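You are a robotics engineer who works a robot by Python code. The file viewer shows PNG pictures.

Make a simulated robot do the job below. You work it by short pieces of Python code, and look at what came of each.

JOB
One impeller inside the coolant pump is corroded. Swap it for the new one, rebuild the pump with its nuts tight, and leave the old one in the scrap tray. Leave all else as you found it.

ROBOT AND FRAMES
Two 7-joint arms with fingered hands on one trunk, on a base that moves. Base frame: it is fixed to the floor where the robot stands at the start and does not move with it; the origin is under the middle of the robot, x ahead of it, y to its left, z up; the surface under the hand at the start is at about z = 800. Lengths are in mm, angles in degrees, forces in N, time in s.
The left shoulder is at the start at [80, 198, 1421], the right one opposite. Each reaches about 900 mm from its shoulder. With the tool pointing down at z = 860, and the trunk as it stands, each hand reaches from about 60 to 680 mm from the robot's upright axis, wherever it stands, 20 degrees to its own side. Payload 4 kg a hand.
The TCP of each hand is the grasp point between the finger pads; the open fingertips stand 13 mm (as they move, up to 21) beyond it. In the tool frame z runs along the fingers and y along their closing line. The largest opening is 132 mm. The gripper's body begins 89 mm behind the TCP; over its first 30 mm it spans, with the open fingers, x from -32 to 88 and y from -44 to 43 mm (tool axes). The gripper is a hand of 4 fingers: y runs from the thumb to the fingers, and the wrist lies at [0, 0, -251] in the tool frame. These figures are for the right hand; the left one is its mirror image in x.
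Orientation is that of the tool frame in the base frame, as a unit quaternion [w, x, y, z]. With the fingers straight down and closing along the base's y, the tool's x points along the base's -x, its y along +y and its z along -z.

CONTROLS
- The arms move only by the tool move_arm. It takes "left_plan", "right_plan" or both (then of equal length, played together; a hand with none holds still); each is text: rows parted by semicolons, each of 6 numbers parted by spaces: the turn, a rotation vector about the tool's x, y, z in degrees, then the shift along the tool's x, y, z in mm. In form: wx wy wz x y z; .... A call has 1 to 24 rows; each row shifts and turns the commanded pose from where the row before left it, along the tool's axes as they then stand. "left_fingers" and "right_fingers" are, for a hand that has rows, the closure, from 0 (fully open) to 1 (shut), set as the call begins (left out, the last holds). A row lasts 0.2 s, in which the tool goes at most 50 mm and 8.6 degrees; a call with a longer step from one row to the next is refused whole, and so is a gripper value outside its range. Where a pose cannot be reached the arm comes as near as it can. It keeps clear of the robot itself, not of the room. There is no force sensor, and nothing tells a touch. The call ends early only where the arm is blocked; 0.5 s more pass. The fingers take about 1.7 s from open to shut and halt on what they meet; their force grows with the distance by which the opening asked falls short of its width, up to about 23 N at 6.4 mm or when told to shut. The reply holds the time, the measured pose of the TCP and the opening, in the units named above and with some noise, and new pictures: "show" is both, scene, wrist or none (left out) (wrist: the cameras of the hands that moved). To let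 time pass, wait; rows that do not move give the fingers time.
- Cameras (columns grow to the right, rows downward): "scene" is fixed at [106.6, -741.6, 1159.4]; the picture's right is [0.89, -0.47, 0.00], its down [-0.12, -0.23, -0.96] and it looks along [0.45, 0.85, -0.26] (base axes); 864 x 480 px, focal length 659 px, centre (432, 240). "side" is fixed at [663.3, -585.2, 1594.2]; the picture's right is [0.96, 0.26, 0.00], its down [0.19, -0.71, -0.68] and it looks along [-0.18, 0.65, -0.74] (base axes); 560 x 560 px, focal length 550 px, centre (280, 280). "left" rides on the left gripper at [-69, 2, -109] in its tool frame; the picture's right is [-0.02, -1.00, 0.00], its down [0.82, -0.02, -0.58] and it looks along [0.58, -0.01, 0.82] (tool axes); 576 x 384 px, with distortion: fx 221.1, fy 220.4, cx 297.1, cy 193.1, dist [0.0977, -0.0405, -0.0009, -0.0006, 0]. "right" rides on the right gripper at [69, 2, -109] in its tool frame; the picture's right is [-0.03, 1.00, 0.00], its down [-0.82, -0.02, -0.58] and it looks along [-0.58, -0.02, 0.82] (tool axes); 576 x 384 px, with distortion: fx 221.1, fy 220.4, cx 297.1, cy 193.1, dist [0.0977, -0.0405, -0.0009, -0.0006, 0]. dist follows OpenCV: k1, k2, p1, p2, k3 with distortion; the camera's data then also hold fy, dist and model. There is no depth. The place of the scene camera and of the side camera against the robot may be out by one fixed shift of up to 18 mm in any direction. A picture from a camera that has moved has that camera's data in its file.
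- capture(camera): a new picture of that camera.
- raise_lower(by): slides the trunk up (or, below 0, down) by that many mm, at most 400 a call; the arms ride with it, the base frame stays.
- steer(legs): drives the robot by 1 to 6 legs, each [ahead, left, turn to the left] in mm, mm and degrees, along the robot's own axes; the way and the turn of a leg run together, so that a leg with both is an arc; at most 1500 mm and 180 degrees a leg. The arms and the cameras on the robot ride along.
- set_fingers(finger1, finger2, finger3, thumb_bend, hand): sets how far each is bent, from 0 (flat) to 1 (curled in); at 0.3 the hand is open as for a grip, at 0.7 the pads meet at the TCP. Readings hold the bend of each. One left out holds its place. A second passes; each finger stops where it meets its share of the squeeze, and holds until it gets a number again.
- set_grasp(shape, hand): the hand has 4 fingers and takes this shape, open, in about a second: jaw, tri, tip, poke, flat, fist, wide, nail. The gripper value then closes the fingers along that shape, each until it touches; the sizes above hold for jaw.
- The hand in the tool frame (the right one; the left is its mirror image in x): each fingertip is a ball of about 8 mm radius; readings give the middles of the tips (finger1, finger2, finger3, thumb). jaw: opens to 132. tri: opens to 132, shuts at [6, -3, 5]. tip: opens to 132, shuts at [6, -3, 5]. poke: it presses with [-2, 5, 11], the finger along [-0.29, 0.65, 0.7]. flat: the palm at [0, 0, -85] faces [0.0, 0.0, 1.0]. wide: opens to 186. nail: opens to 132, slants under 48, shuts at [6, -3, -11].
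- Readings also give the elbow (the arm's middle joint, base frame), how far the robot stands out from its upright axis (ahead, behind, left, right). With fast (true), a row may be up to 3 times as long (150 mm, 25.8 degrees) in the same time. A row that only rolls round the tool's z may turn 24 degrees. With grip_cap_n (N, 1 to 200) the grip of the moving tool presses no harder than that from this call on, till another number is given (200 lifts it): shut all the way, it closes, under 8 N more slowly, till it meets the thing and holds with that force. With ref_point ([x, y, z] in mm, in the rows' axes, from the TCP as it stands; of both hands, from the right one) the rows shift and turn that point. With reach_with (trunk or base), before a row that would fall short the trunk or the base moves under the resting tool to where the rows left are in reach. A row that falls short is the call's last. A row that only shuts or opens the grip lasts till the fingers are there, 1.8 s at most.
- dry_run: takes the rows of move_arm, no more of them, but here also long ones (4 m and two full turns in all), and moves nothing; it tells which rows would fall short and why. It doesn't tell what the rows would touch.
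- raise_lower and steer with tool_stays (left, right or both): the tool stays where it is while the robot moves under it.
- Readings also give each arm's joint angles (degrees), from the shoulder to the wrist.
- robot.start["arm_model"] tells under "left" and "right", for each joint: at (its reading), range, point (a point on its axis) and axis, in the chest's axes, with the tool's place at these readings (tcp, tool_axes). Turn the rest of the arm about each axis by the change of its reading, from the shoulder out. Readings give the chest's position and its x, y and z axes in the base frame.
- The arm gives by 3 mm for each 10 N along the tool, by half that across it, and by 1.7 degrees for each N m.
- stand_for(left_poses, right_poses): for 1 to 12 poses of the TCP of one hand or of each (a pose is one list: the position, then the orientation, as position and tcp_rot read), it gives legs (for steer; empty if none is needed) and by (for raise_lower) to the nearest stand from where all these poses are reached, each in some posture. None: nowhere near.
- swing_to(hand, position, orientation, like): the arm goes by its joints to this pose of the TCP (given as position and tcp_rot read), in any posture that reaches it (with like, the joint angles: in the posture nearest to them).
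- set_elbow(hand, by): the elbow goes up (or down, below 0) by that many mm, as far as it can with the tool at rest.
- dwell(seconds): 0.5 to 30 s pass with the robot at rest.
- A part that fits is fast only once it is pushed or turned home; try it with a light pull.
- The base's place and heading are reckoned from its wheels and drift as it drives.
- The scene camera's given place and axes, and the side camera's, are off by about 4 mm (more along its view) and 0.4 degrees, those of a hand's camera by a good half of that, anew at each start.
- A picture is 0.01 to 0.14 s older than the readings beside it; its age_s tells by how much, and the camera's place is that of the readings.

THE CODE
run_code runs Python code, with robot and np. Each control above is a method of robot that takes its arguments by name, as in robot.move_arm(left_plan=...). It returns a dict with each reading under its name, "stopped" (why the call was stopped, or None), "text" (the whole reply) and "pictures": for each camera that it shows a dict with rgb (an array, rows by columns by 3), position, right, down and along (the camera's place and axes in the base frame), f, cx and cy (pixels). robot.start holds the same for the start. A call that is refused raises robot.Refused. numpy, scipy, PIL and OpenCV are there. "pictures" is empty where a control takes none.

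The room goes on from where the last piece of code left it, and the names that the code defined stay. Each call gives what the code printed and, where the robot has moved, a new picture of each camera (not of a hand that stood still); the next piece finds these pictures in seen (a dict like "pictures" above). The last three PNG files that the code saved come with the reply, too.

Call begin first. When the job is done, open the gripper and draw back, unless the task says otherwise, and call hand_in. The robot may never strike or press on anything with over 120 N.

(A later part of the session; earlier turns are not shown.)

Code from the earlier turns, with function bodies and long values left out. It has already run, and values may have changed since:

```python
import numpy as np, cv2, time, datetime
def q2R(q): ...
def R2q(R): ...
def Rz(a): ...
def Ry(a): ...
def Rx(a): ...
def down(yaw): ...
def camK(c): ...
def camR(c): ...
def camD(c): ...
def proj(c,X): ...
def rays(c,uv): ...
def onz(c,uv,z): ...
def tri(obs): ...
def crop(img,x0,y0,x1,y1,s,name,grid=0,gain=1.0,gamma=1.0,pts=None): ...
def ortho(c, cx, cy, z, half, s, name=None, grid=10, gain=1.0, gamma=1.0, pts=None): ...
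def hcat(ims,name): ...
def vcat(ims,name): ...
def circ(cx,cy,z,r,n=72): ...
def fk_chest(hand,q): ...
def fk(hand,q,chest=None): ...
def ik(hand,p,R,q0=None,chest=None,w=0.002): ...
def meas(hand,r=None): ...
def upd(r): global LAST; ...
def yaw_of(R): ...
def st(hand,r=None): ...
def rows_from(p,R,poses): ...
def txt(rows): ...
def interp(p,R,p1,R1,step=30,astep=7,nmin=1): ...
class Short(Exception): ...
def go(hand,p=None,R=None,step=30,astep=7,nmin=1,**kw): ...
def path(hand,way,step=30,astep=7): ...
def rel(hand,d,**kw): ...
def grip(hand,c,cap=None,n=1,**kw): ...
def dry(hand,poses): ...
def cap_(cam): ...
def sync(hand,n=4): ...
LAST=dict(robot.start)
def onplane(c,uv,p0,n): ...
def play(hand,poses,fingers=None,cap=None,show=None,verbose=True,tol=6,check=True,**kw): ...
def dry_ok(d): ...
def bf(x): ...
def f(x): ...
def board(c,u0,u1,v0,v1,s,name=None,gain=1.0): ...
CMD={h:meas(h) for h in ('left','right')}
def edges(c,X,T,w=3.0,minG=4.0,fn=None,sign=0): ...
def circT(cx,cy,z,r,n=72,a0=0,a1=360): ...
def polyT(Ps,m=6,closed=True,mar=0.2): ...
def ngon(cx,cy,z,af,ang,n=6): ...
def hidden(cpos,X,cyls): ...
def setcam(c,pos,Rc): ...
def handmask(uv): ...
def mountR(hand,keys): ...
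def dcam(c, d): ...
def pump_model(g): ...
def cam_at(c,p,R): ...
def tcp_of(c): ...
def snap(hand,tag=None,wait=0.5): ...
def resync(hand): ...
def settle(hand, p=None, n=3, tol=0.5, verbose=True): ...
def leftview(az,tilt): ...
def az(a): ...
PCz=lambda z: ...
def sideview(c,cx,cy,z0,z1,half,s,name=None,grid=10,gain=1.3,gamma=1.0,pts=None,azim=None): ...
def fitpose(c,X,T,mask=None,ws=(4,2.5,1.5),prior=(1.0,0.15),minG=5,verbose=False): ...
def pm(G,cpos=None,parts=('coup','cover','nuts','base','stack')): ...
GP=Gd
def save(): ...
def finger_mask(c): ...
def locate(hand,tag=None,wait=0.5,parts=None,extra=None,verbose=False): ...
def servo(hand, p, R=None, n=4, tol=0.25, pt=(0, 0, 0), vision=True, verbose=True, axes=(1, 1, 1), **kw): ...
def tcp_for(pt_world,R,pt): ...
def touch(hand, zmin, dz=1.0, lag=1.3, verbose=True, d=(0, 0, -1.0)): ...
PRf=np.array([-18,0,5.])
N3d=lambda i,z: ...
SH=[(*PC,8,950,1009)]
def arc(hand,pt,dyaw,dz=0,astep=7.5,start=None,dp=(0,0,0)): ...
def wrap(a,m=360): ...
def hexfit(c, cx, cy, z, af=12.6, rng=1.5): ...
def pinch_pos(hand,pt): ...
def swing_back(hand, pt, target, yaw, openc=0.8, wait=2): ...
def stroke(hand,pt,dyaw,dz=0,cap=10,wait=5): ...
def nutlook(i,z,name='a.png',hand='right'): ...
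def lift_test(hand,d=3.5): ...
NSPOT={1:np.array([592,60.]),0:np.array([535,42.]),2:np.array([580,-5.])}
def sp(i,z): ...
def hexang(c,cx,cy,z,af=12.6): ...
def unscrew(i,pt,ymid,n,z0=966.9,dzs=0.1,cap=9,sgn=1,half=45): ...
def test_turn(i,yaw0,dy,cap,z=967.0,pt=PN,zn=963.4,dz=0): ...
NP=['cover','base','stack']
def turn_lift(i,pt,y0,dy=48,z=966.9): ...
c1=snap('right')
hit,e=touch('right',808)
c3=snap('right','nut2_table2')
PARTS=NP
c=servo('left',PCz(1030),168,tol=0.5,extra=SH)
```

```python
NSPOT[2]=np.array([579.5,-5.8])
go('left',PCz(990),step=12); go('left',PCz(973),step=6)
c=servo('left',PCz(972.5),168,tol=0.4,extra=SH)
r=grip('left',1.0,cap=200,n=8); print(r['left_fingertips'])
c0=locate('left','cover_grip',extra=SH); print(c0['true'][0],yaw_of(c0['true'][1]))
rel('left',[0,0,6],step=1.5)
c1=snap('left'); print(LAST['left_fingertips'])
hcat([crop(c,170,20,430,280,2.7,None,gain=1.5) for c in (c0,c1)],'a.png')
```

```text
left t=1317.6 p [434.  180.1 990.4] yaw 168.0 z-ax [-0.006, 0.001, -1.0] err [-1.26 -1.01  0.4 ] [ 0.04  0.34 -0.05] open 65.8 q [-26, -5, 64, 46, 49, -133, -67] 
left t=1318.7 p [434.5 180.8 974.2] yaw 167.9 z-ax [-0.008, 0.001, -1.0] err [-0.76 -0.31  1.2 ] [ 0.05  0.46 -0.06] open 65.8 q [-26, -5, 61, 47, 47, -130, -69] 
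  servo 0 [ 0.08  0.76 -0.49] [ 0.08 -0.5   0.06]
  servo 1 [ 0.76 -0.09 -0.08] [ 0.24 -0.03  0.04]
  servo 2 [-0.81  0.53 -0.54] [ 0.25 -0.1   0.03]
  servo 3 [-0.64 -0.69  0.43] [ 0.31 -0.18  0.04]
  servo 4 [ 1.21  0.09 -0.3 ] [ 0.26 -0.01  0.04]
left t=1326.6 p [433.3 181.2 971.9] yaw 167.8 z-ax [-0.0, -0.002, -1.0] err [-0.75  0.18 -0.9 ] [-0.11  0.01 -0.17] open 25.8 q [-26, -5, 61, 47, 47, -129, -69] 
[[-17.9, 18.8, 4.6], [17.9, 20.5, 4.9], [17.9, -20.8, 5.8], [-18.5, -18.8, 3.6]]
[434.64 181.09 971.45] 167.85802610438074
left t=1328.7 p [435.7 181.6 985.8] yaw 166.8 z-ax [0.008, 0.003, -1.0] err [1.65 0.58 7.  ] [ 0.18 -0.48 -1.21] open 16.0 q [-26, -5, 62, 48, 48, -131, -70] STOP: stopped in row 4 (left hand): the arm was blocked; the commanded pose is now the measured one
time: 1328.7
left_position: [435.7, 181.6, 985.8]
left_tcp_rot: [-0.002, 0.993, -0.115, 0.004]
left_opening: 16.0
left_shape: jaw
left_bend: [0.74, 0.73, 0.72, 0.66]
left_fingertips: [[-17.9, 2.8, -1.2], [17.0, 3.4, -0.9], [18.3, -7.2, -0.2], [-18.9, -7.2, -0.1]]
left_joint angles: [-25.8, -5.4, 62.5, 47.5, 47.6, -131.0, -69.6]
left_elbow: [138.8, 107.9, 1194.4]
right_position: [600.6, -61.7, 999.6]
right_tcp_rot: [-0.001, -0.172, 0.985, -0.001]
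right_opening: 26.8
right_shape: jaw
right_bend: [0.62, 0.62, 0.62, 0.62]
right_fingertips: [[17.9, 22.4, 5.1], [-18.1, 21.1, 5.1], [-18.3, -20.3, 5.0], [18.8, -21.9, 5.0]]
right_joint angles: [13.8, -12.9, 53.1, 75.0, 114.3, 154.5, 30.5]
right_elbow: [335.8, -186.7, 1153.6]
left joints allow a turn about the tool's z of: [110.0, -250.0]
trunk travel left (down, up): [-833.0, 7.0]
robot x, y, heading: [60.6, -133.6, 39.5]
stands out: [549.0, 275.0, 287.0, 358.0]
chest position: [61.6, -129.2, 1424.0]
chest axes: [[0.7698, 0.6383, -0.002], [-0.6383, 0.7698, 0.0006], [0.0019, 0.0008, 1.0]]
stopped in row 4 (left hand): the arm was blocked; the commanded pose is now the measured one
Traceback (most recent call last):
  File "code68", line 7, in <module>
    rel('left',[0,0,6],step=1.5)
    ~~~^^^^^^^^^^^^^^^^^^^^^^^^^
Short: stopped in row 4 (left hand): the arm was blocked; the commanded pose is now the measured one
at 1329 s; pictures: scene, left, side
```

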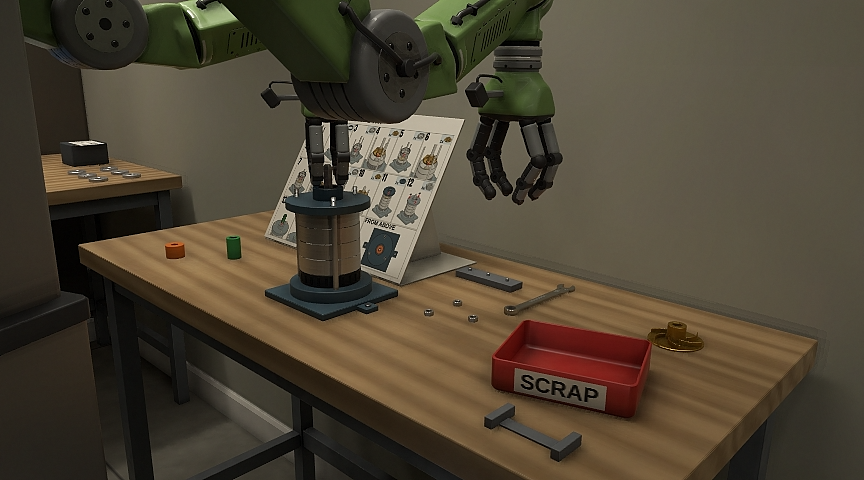

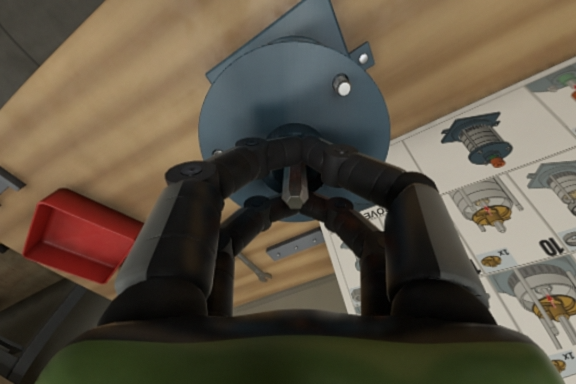

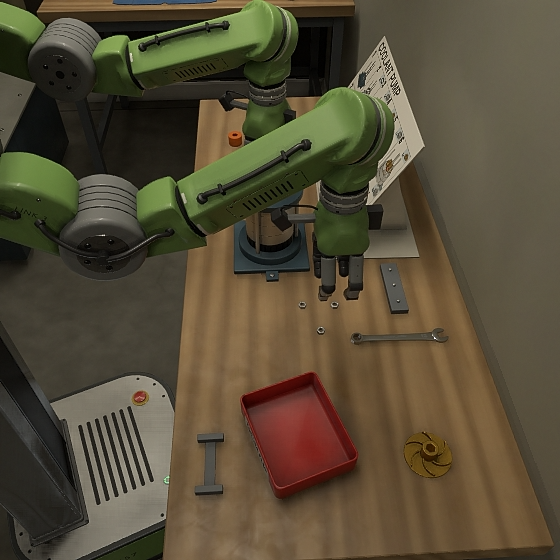

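```python
rel('left',[0,0,4],verbose=False,tol=12,fingers=0.5)
grip('left',0.5,n=3,tol=12)
CMD['left']=(meas('left')[0],CMD['left'][1])
go('left',PCz(1035),168,step=12)
r=upd(robot.set_grasp(shape='wide',hand='left')); print(r['left_fingertips'],r['left_opening'])
for cl_ in (0.1,0.2,0.3,0.35):
    r=grip('left',cl_,n=3,verbose=False); print(cl_,r['left_fingertips'],r['left_opening'],r['left_bend'])
c=locate('left',extra=SH,verbose=True); s_=cap_('scene')
X,T,vis,tg=pm(GP,c['position'],PARTS)
hcat([crop(c,100,0,500,300,2,None,gain=1.4,pts=proj(c,X[vis])),crop(s_,250,60,410,240,3.3,None,gain=1.5)],'a.png')
```

```text
left t=1331.3 p [435.9 180.8 985.4] yaw 166.8 z-ax [0.008, 0.001, -1.0] err [ 0.2 -0.8 -4.4] [-0.11  0.01 -0.  ] open 66.9 q [-26, -6, 63, 48, 48, -131, -69] 
left t=1332.7 p [ 433.8  180.7 1036.4] yaw 167.7 z-ax [0.004, -0.004, -1.0] err [-1.46 -0.41  1.4 ] [-0.25 -0.2  -0.29] open 66.9 q [-26, -7, 73, 43, 54, -140, -62] 
[[-17.9, 100.7, -12.3], [18.3, 100.8, -12.2], [17.6, -101.0, -12.7], [-18.4, -99.6, -12.2]] 168.2
0.1 [[-18.3, 90.9, -5.8], [17.6, 90.8, -6.2], [18.4, -90.8, -6.4], [-17.6, -92.6, -5.7]] 165.7 [0.14, 0.14, 0.14, 0.05]
0.2 [[-18.3, 82.2, 1.5], [18.1, 81.9, 0.7], [17.4, -82.4, -0.3], [-17.8, -82.0, 0.1]] 146.1 [0.22, 0.23, 0.23, 0.2]
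0.3 [[-18.2, 71.8, 5.0], [18.2, 72.4, 5.7], [18.1, -72.1, 5.6], [-18.4, -72.3, 4.7]] 128.9 [0.31, 0.31, 0.31, 0.31]
0.35 [[-18.3, 67.9, 4.7], [18.6, 68.2, 4.7], [17.9, -67.8, 5.2], [-17.8, -67.4, 5.5]] 116.7 [0.34, 0.34, 0.34, 0.35]
fitpose [ 1.1   0.21  1.38 -0.02  0.03 -0.02] n 117 med 0.16
at 1340 s; pictures: scene, left, side, a.png
```

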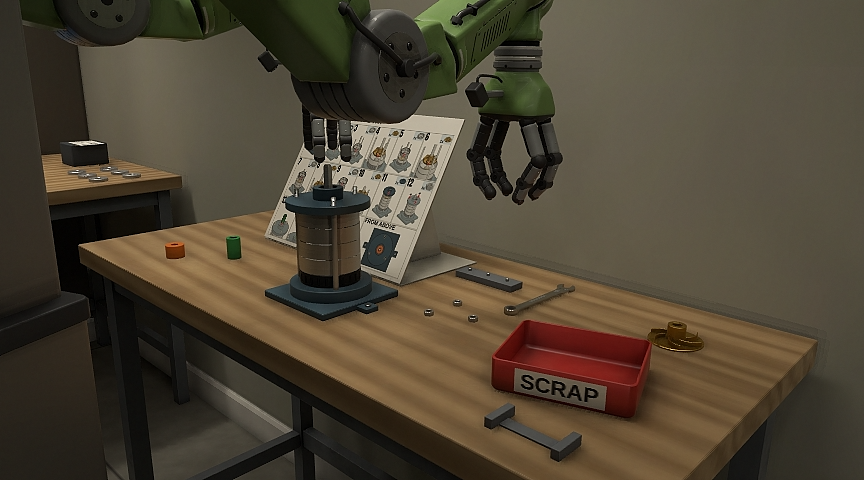

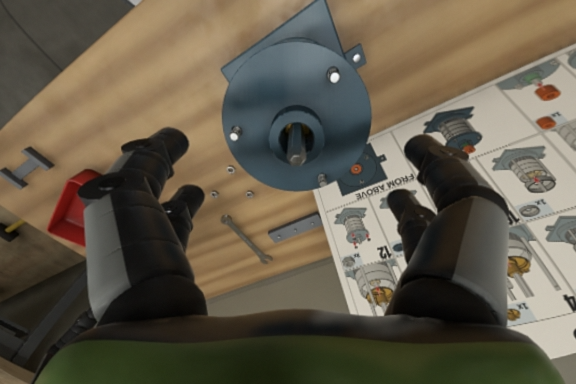

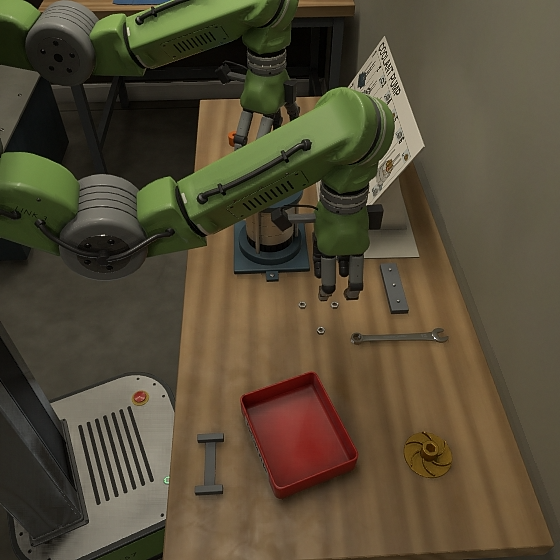

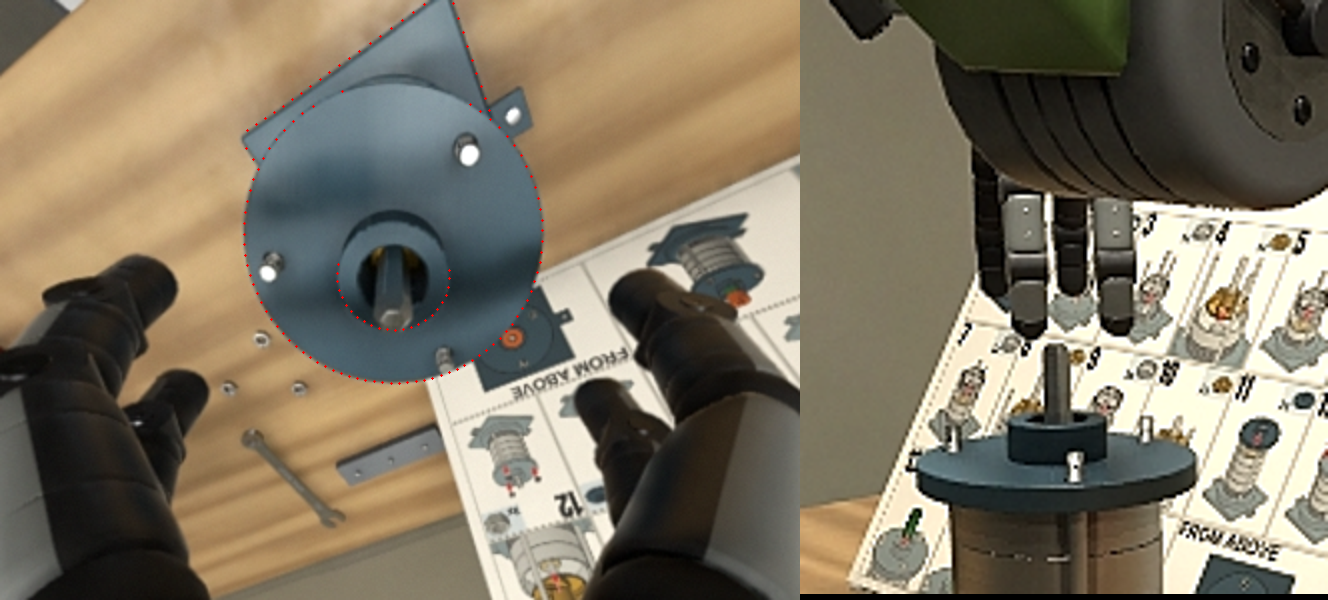

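```python
grip('left',0.18,n=3)
c=servo('left',PCz(1030),168,tol=0.6,extra=SH,n=2)
go('left',PCz(975),step=12); go('left',PCz(955),step=6)
c=servo('left',PCz(954.5),168,tol=0.6,extra=SH,n=3)
r=grip('left',1.0,cap=200,n=8); print(r['left_fingertips'])
c0=locate('left','cover_grip',extra=SH); print(c0['true'][0],yaw_of(c0['true'][1]))
for i in range(4):
    rel('left',[0,0,2],verbose=False,tol=10); print(CMD['left'][0][2],meas('left')[0],np.array(LAST['left_fingertips'])[:,1:].ravel())
c1=snap('left'); s_=cap_('scene')
hcat([crop(c,130,20,470,280,2.1,None,gain=1.5) for c in (c0,c1)],'a.png'); crop(s_,250,120,410,240,5,'b.png',gain=1.5)
```

```text
left t=1341.5 p [ 433.9  180.6 1036.2] yaw 167.7 z-ax [0.004, -0.004, -1.0] err [-1.36 -0.51  1.2 ] [-0.25 -0.2  -0.29] open 150.7 q [-26, -7, 73, 43, 54, -140, -62] 
  servo 0 [-0.12 -0.39 -5.04] [0.24 0.16 0.26]
  servo 1 [-0.37  0.29  0.35] [0.3  0.24 0.3 ]
left t=1344.6 p [435.4 178.9 975.4] yaw 167.7 z-ax [0.002, -0.004, -1.0] err [ 0.14 -2.21  0.4 ] [-0.24 -0.09 -0.29] open 150.7 q [-26, -6, 62, 47, 47, -129, -70] 
left t=1345.8 p [433.4 181.2 956.8] yaw 167.7 z-ax [0.001, -0.006, -1.0] err [-1.86  0.09  1.8 ] [-0.35 -0.08 -0.29] open 150.7 q [-26, -5, 59, 47, 44, -126, -72] 
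  servo 0 [ 0.67  0.13 -0.69] [0.33 0.15 0.36]
  servo 1 [-0.69  0.17  0.02] [0.26 0.08 0.34]
  servo 2 [-0.65  0.07 -0.01] [0.29 0.12 0.34]
  servo 3 [-0.21 -0.81  0.21] [0.35 0.13 0.37]
left t=1352.6 p [434.9 182.1 955.5] yaw 166.8 z-ax [0.004, -0.004, -1.0] err [-0.57  0.19  1.21] [-0.25 -0.2  -1.21] open 112.8 q [-26, -5, 59, 47, 44, -126, -73] 
[[-19.0, 61.5, 7.0], [18.5, 61.8, 6.0], [17.8, -62.2, 6.9], [-18.5, -62.3, 6.5]]
[435.44 180.99 954.76] 166.75323593317998
956.294046663847 [434.8 182.  955.7] [ 61.5   7.   61.2   5.7 -62.2   6.9 -62.3   6.5]
958.294046663847 [434.8 182.  955.9] [ 61.5   7.   61.2   5.7 -62.2   6.9 -62.3   6.5]
960.294046663847 [434.1 179.7 956.2] [ 61.5   7.   61.2   5.7 -62.2   6.9 -62.3   6.5]
962.294046663847 [434.  179.7 956.5] [ 61.5   7.   61.2   5.7 -62.2   6.9 -62.3   6.5]
at 1356 s; pictures: scene, left, side, a.png, b.png
```

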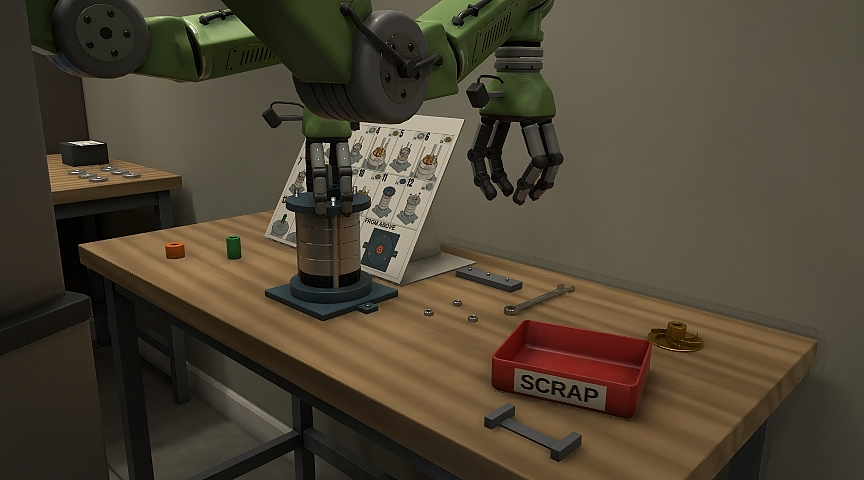

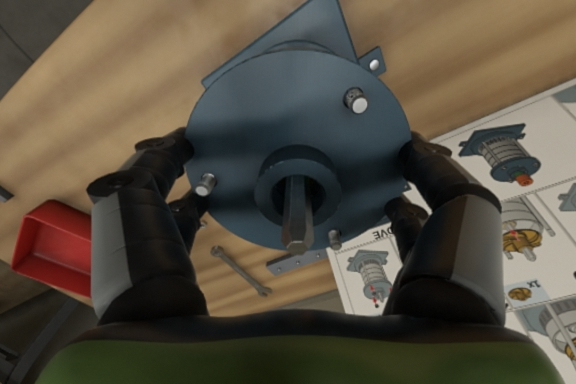

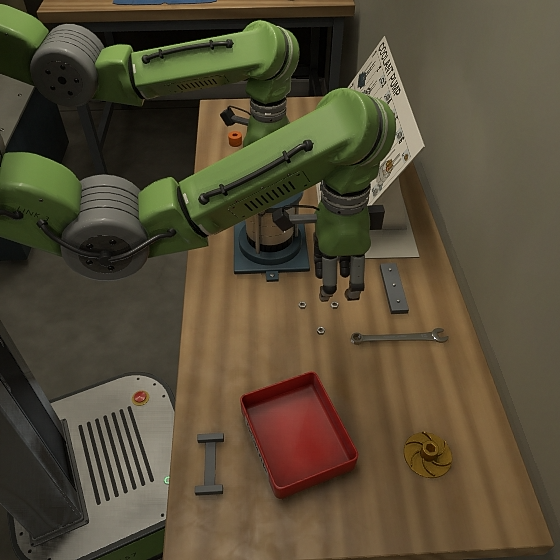

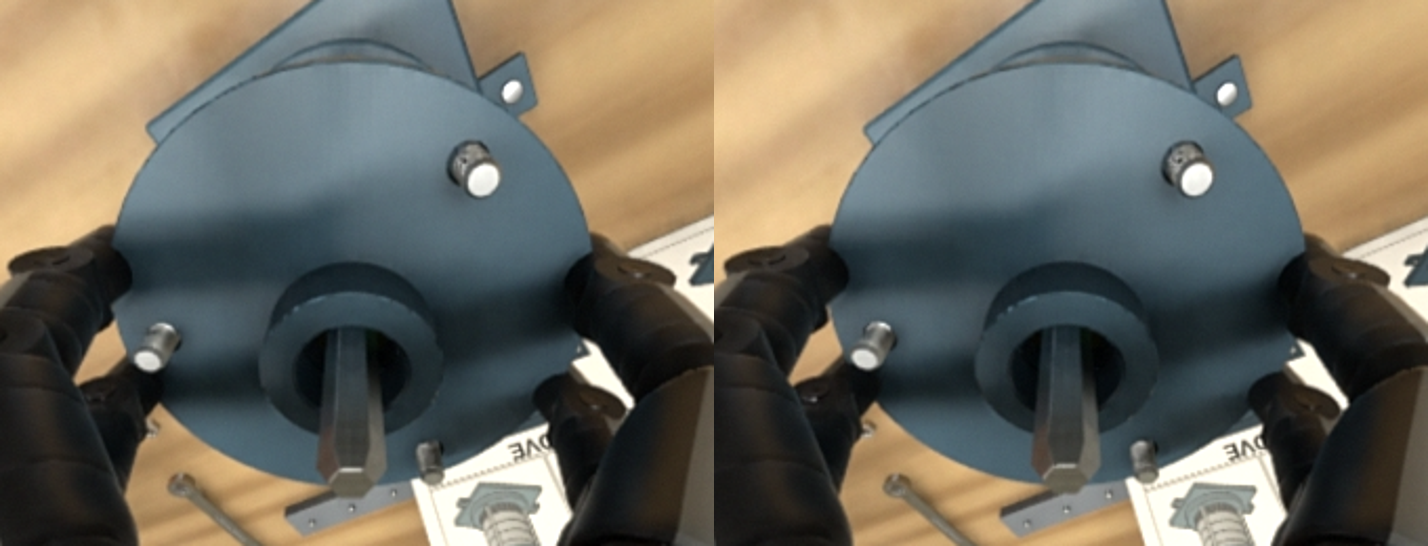

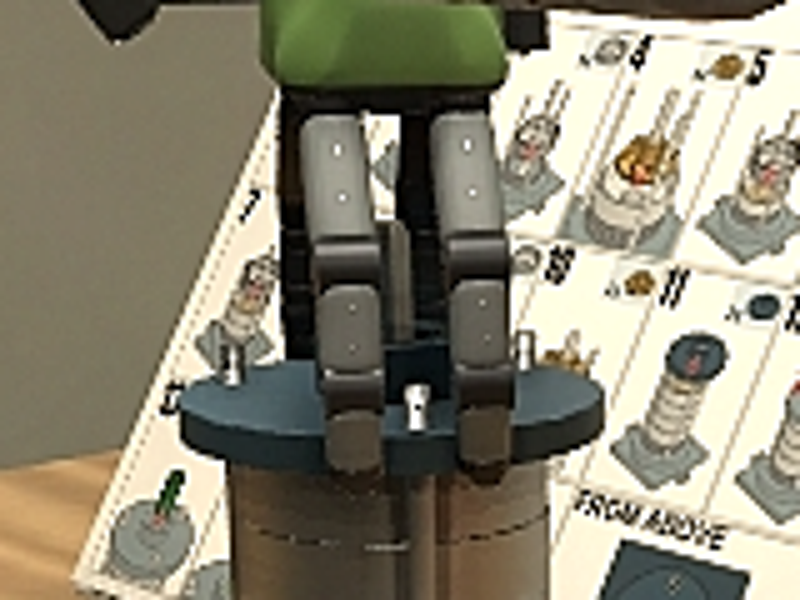

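```python
go('left',None,Rz(-0.9)@CMD['left'][1],verbose=False,tol=15); print(meas('left')[0],yaw_of(meas('left')[1]))
for i in range(4):
    rel('left',[0,0,1.3],verbose=False,tol=15); lag=CMD['left'][0][2]+1.2-meas('left')[0][2]
    print(CMD['left'][0],meas('left')[0],round(yaw_of(meas('left')[1]),1),round(lag,1),np.array(LAST['left_fingertips'])[:,1:].ravel(),LAST['chest position'])
c1=snap('left'); s_=cap_('scene')
hcat([crop(c,130,20,470,280,2.1,None,gain=1.5) for c in (c0,c1)],'a.png'); crop(s_,250,120,410,240,5,'b.png',gain=1.5)
```

```text
[434.6 180.2 956.6] 166.33265531246545
[435.47 181.91 963.59] [434.5 180.3 957. ] 166.3 7.8 [ 61.5   7.   61.2   5.7 -62.2   6.9 -62.3   6.5] [66.1, -128.4, 1422.4]
[435.47 181.91 964.89] [433.8 180.4 959.4] 166.3 6.7 [ 61.5   7.   61.2   5.7 -62.2   6.9 -62.3   6.5] [66.1, -128.0, 1422.4]
[435.47 181.91 966.19] [433.6 181.7 960.4] 166.3 7.0 [ 61.5   7.   61.2   5.7 -62.2   6.9 -62.3   6.5] [66.3, -128.6, 1422.4]
[435.47 181.91 967.49] [433.8 180.7 961.6] 166.3 7.1 [ 61.5   7.   61.2   5.7 -62.2   6.9 -62.3   6.5] [65.9, -128.4, 1422.4]
at 1358 s; pictures: scene, left, side, a.png, b.png
```

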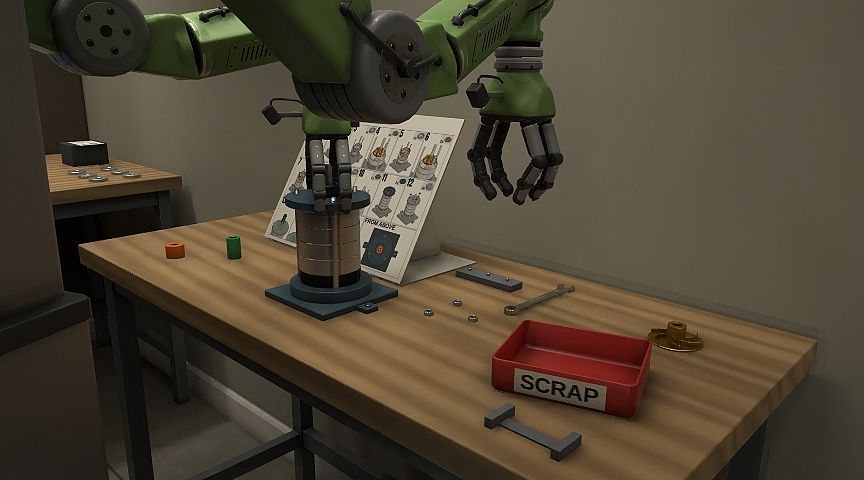

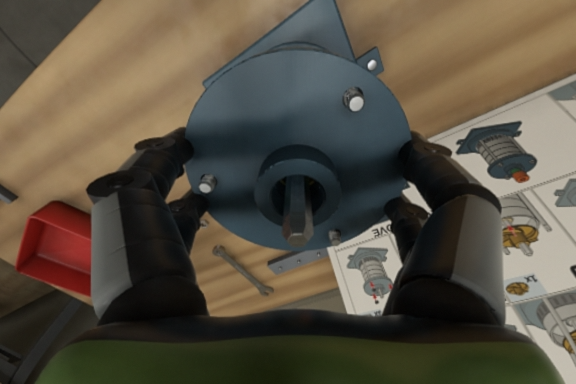

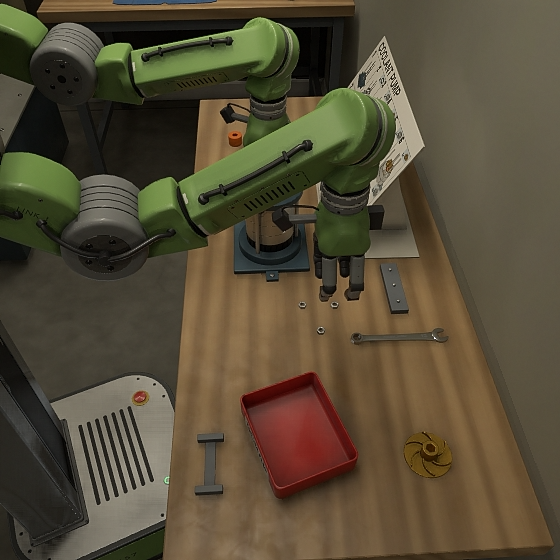

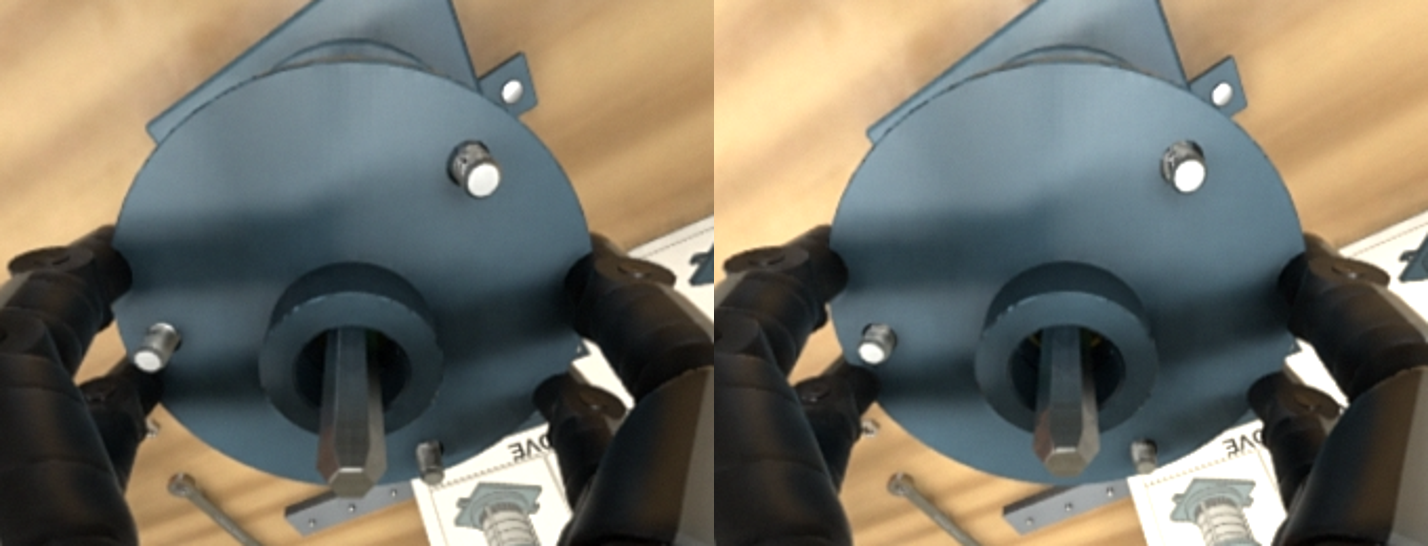

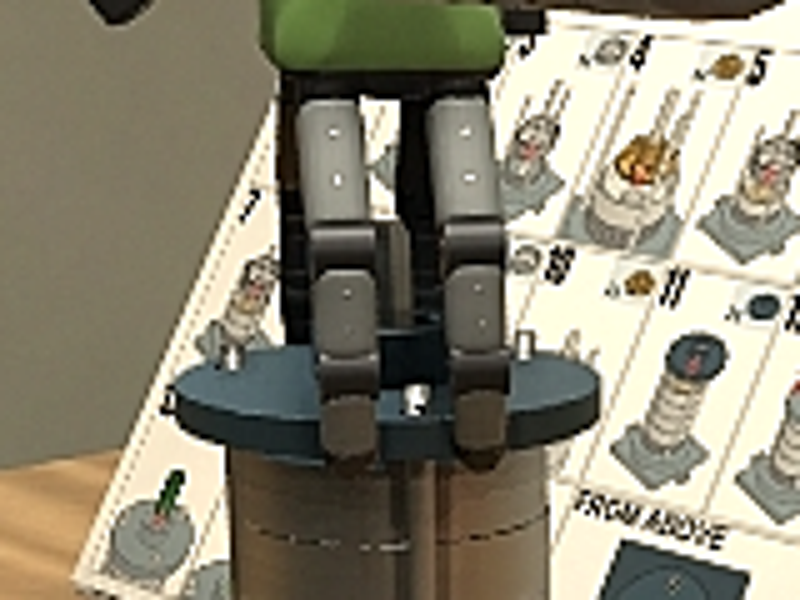

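```python
for i in range(3):
    rel('left',[0,0,8],step=2,verbose=False,tol=15); lag=CMD['left'][0][2]+1.2-meas('left')[0][2]
    print(CMD['left'][0],meas('left')[0],round(yaw_of(meas('left')[1]),1),round(lag,1),np.array(LAST['left_fingertips'])[:,1:].ravel(),LAST['chest position'])
c1=snap('left'); s_=cap_('scene')
hcat([crop(c1,130,20,470,280,2.1,None,gain=1.5),crop(s_,250,120,410,240,4.5,None,gain=1.5)],'a.png')
```

```text
[435.47 181.91 975.49] [433.8 181.4 969.6] 166.4 7.1 [ 61.5   7.   61.2   5.7 -63.6   6.9 -62.3   6.5] [65.8, -127.8, 1422.4]
[435.47 181.91 983.49] [433.2 180.5 976.7] 166.3 8.0 [ 61.5   7.   61.2   5.7 -63.6   6.9 -62.3   6.5] [65.6, -128.4, 1422.4]
[435.47 181.91 991.49] [433.9 182.6 988.3] 167.0 4.4 [ 61.5   7.   61.2   5.7 -63.6   6.9 -63.1   6.4] [64.8, -129.1, 1422.7]
at 1362 s; pictures: scene, left, side, a.png
```

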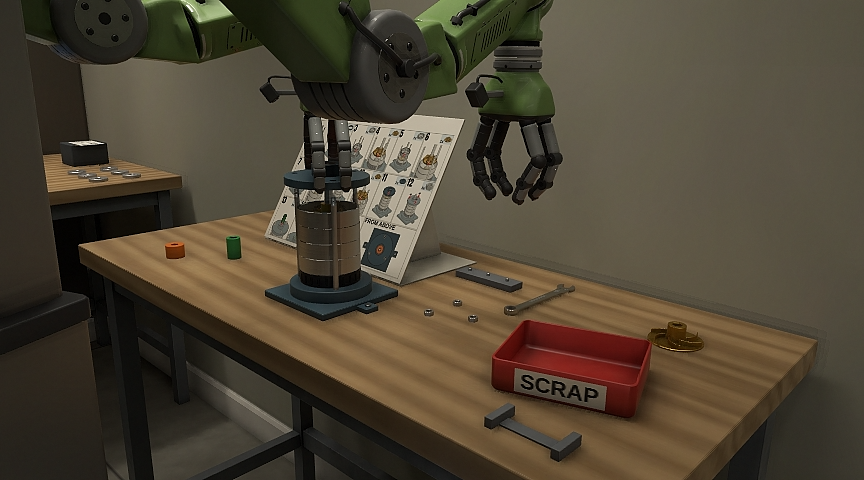

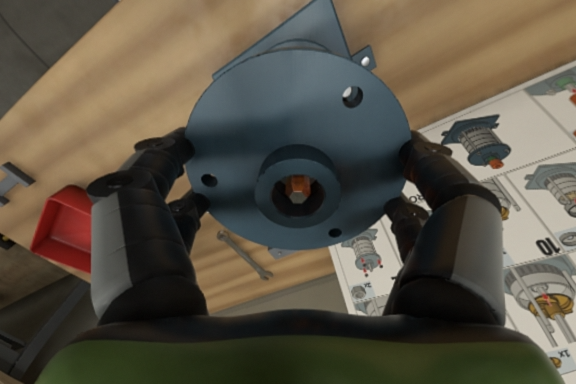

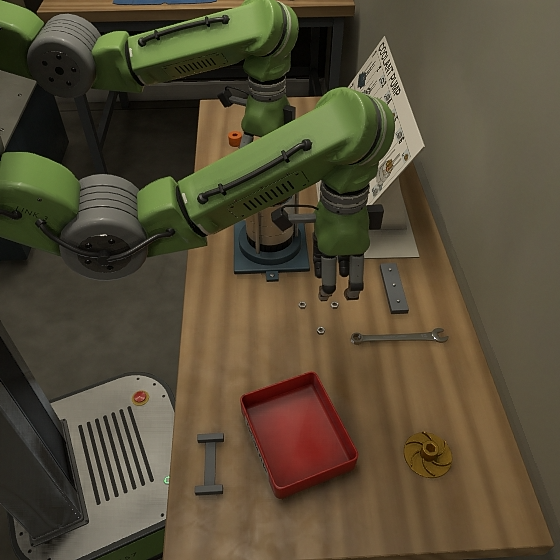

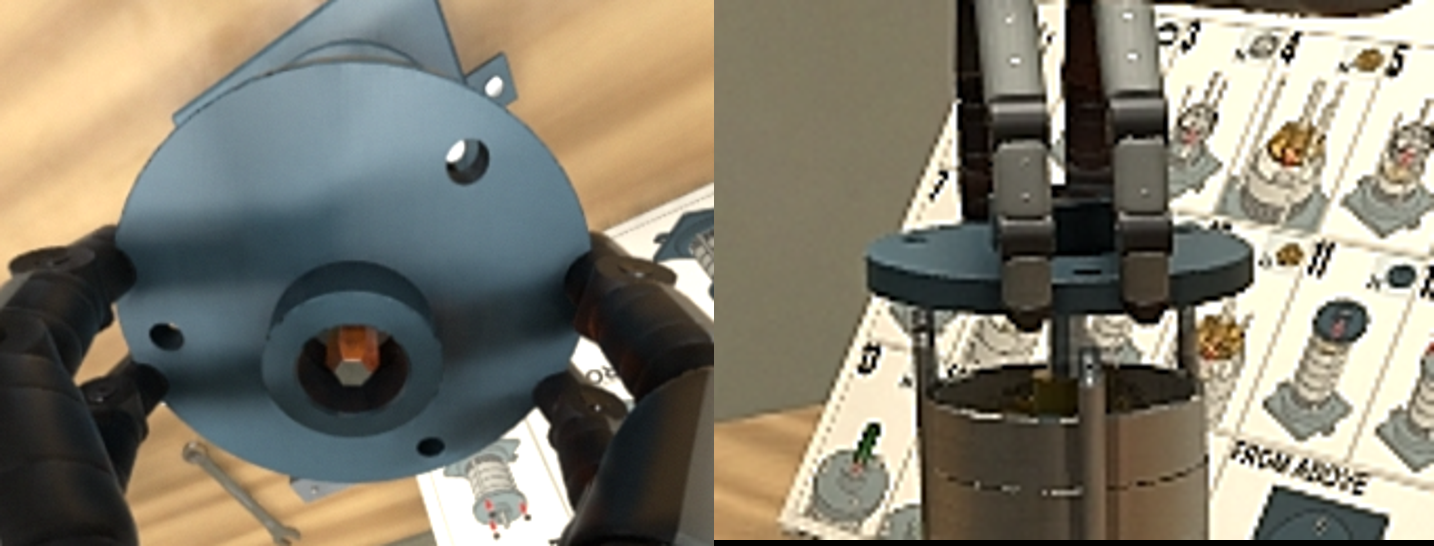

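```python
rel('left',[0,0,55],step=4,tol=12); print(np.array(LAST['left_fingertips'])[:,1:].ravel())
c1=snap('left','cover_held')
go('left',[330,300,1040],step=12,tol=12); print(np.array(LAST['left_fingertips'])[:,1:].ravel())
def rightview(az_,tilt): return Rz(az_)@Ry(-tilt)@down(0)
resync('right'); grip('right',0.0)
go('right',[540,90,1020],100)
go('right',PCz(1010)-125*az(125),rightview(125,35))
c=snap('right','R_side1'); pl=meas('left')[0]
sideview(c,pl[0],pl[1],pl[2]-40,pl[2]+30,80,8,'a.png',gain=2,grid=5)
crop(c,180,60,420,300,4,'b.png',gain=1.6)
```

```text
left t=1365.4 p [ 435.3  182.3 1045.7] yaw 167.0 z-ax [0.003, -0.006, -1.0] err [-0.17  0.39 -0.79] [-0.37 -0.19 -0.07] open 112.4 q [-26, -7, 76, 41, 56, -142, -62] 
[ 61.5   7.   61.2   5.7 -63.6   6.9 -63.1   6.4]
left t=1369.3 p [ 328.4  299.2 1039.8] yaw 166.9 z-ax [-0.002, 0.0, -1.0] err [-1.6 -0.8 -0.2] [ 0.01  0.11 -0.2 ] open 112.4 q [-6, -20, 79, 54, 60, -149, -76] 
[ 61.5   7.   61.2   5.7 -61.7   6.8 -63.1   6.4]
right t=1371.7 p [ 600.   -60.1 1001.3] yaw 19.7 z-ax [0.0, 0.0, -1.0] err [1.1 0.4 0.9] [ 0.   0.  -0.3] open 131.2 q [14, -14, 55, 75, 113, 156, 29] 
right t=1374.8 p [ 542.2   89.5 1018.7] yaw 99.8 z-ax [-0.004, -0.002, -1.0] err [ 2.2 -0.5 -1.3] [-0.1   0.24 -0.18] open 131.2 q [-8, -8, 64, 56, 122, 146, -20] 
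right t=1376.7 p [ 508.9   79.3 1008.8] yaw 124.7 z-ax [-0.329, 0.474, -0.817] err [ 1.94  0.59 -1.2 ] [ 0.16  0.15 -0.27] open 131.2 q [11, -16, 55, 69, 165, 138, -46]
at 1377 s; pictures: scene, right, left, side, a.png, b.png
```

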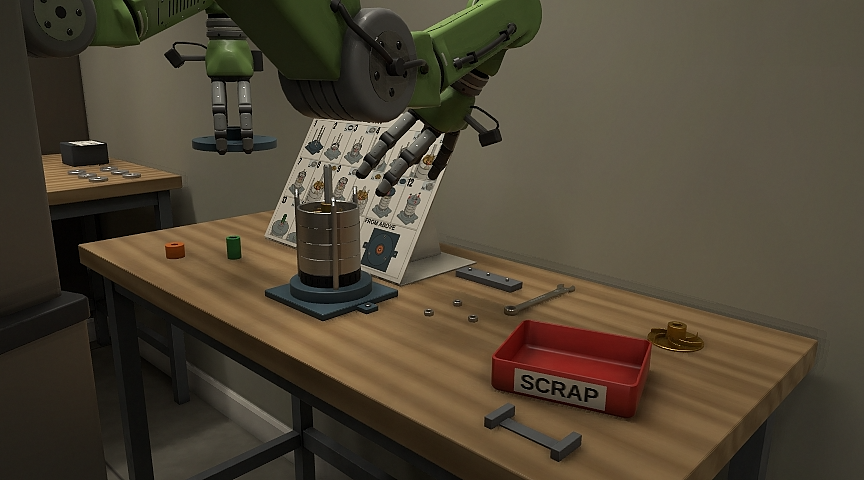

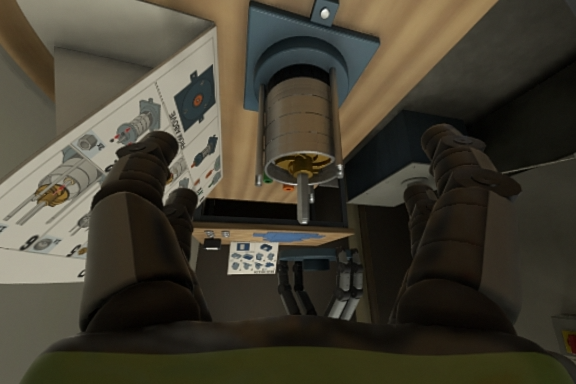

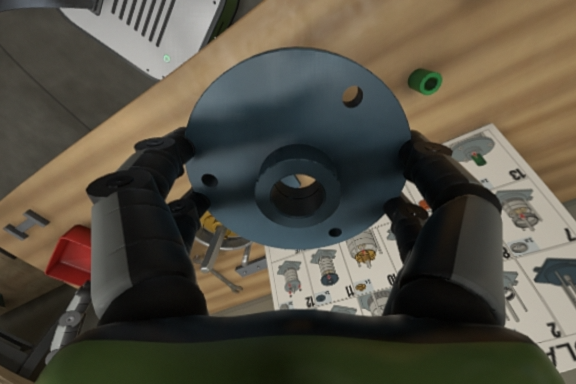

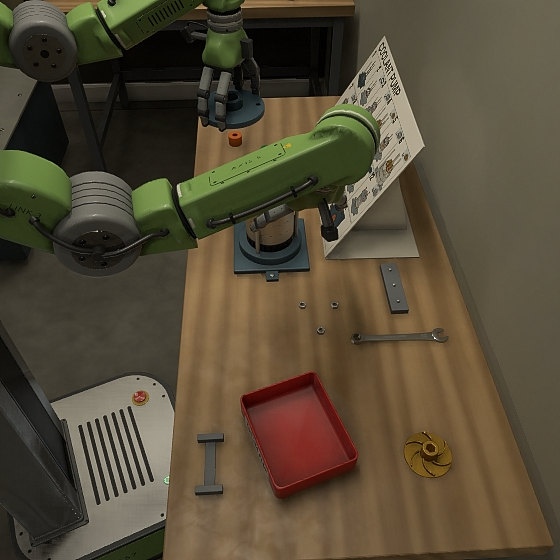

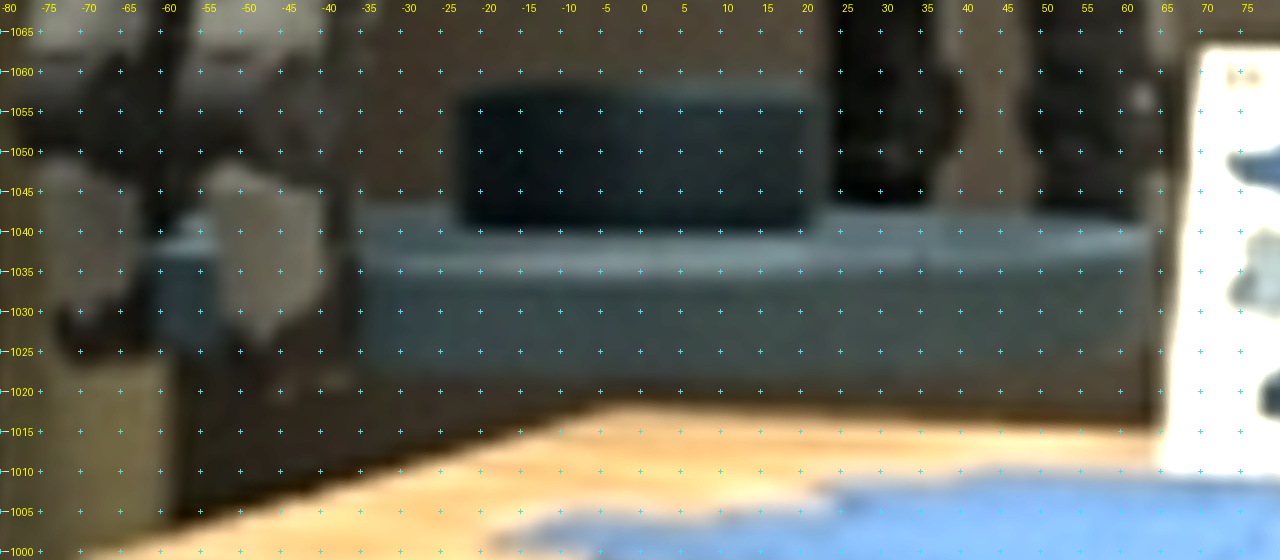

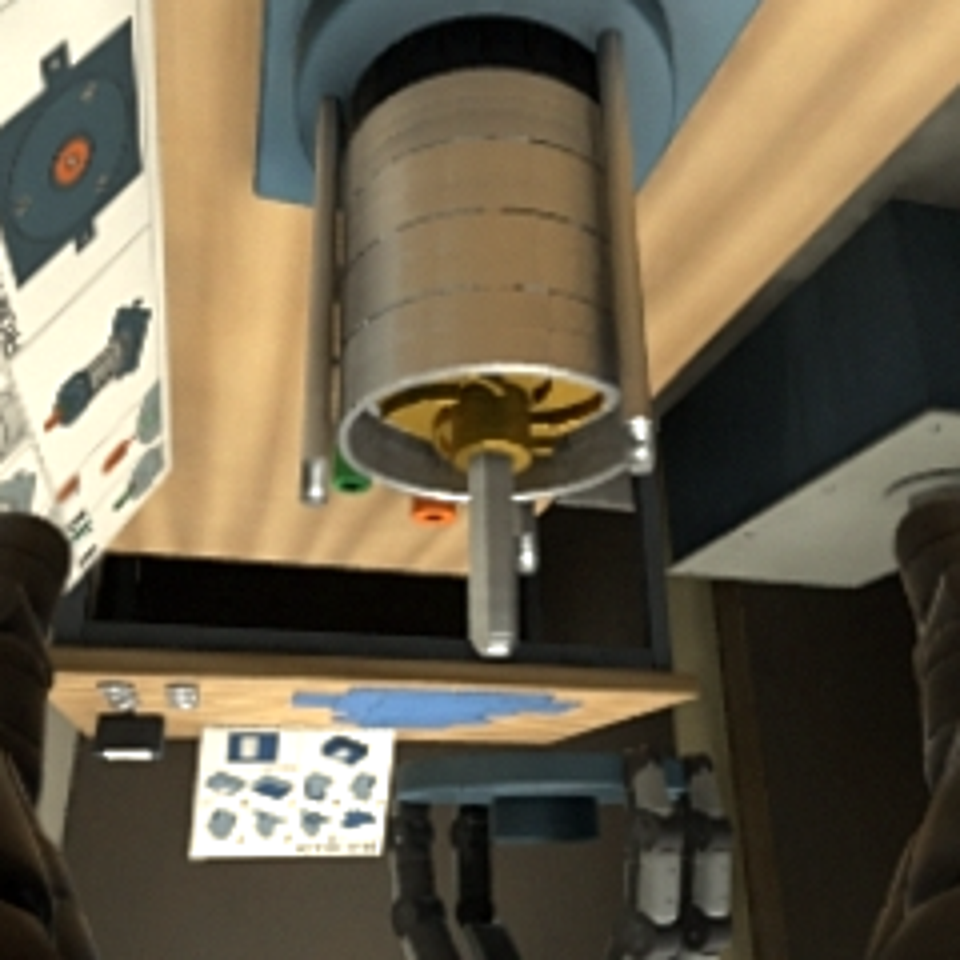

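```python
go('right',[560,0,1020],rightview(80,0))
go('left',[295,335,900],step=12,tol=12)
go('left',[295,335,826],step=6,tol=12); settle('left',n=1)
c0=snap('left')
hit,e=touch('left',808); print(np.array(LAST['left_fingertips'])[:,1:].ravel())
c1=snap('left'); s_=cap_('scene')
hcat([crop(c1,130,20,470,280,2.1,None,gain=1.5),crop(s_,160,200,300,320,4.5,None,gain=1.5)],'a.png')
```

```text
right t=1379.5 p [ 562.2    0.5 1018. ] yaw 79.6 z-ax [-0.005, -0.004, -1.0] err [ 2.2  0.5 -2. ] [-0.22  0.26 -0.39] open 131.2 q [3, -20, 68, 65, 118, 150, -16] 
left t=1383.3 p [294.7 332.  899.1] yaw 167.0 z-ax [0.003, -0.006, -1.0] err [-0.3 -3.  -0.9] [-0.37 -0.19 -0.07] open 112.4 q [2, -15, 51, 61, 41, -120, -103] 
left t=1386.4 p [294.5 332.7 823.2] yaw 167.0 z-ax [0.003, -0.006, -1.0] err [-0.5 -2.3 -2.8] [-0.37 -0.19 -0.07] open 112.5 q [2, -9, 39, 56, 33, -105, -111] 
left t=1387.6 p [294.9 336.1 826.7] yaw 167.0 z-ax [0.005, -0.009, -1.0] err [-0.1  1.1  0.7] [-0.49 -0.29 -0.07] open 112.5 q [2, -8, 39, 56, 34, -105, -111] 
touch [(825.0, 827.2), (824.0, 825.5), (823.0, 823.5), (822.0, 824.7), (821.0, 822.1), (820.0, 821.6), (819.0, 821.3), (818.0, 819.0), (817.0, 820.1), (816.0, 816.7), (815.0, 816.6), (814.0, 816.4), (813.0, 816.0)]
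[ 61.5   7.   61.2   5.7 -63.    6.8 -61.7   7.5]
at 1396 s; pictures: scene, right, left, side, a.png
```

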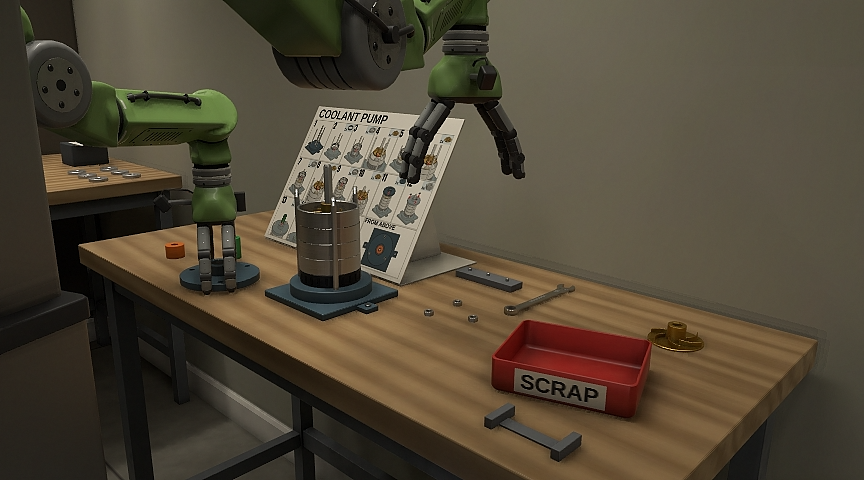

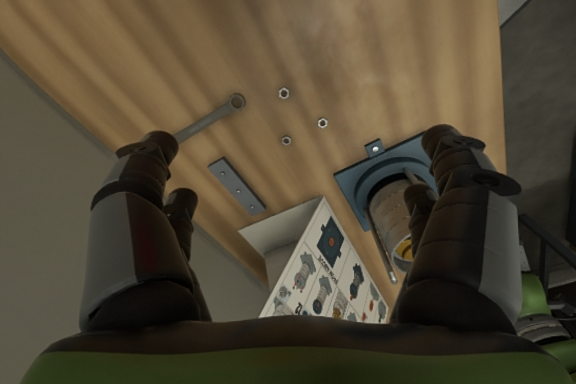

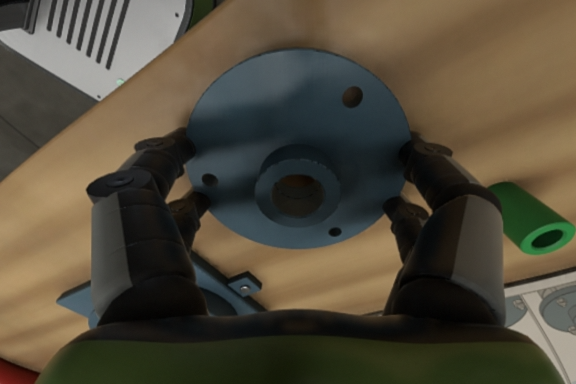

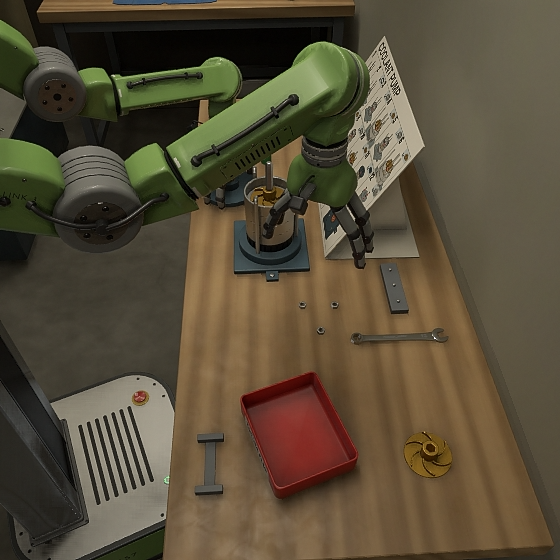

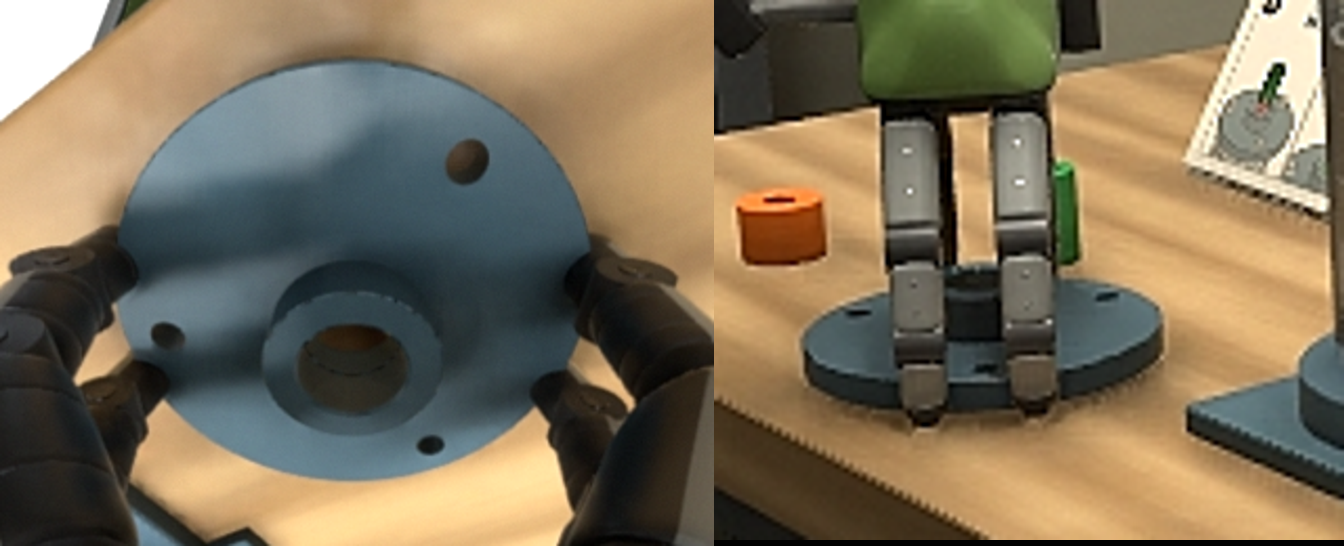

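```python
rel('left',[0,0,2],verbose=False,tol=12)
ims=[]
for cp in (12,7,4):
    r=grip('left',1.0,cap=cp,n=6,tol=12); print(np.array(LAST['left_fingertips'])[:,1:].ravel())
    c1=snap('left',wait=0); ims.append(crop(c1,170,30,430,270,1.8,None,gain=1.5))
hcat(ims,'a.png')
```

```text
left t=1398.2 p [294.9 335.4 816.9] yaw 167.0 z-ax [0.003, -0.006, -1.0] err [-0.1  0.4  1.9] [-0.37 -0.19 -0.07] open 112.5 q [2, -7, 38, 55, 32, -103, -112] 
[ 61.5   7.   62.1   6.  -62.8   6.9 -63.1   6.3]
left t=1399.6 p [295.  335.3 817.4] yaw 167.0 z-ax [0.005, -0.009, -1.0] err [0.  0.3 2.4] [-0.49 -0.29 -0.07] open 112.7 q [2, -7, 38, 55, 32, -103, -112] 
[ 64.6   6.   63.2   5.4 -64.2   6.1 -64.2   6.1]
left t=1401.0 p [296.9 336.1 824.6] yaw 167.0 z-ax [0.008, 0.001, -1.0] err [1.9 1.1 9.6] [ 0.06 -0.47 -0.07] open 105.4 q [2, -8, 38, 55, 33, -104, -112] 
[ 59.3   6.6  57.6   5.2 -57.4   6.6 -60.    5.7]
at 1401 s; pictures: scene, left, side, a.png
```

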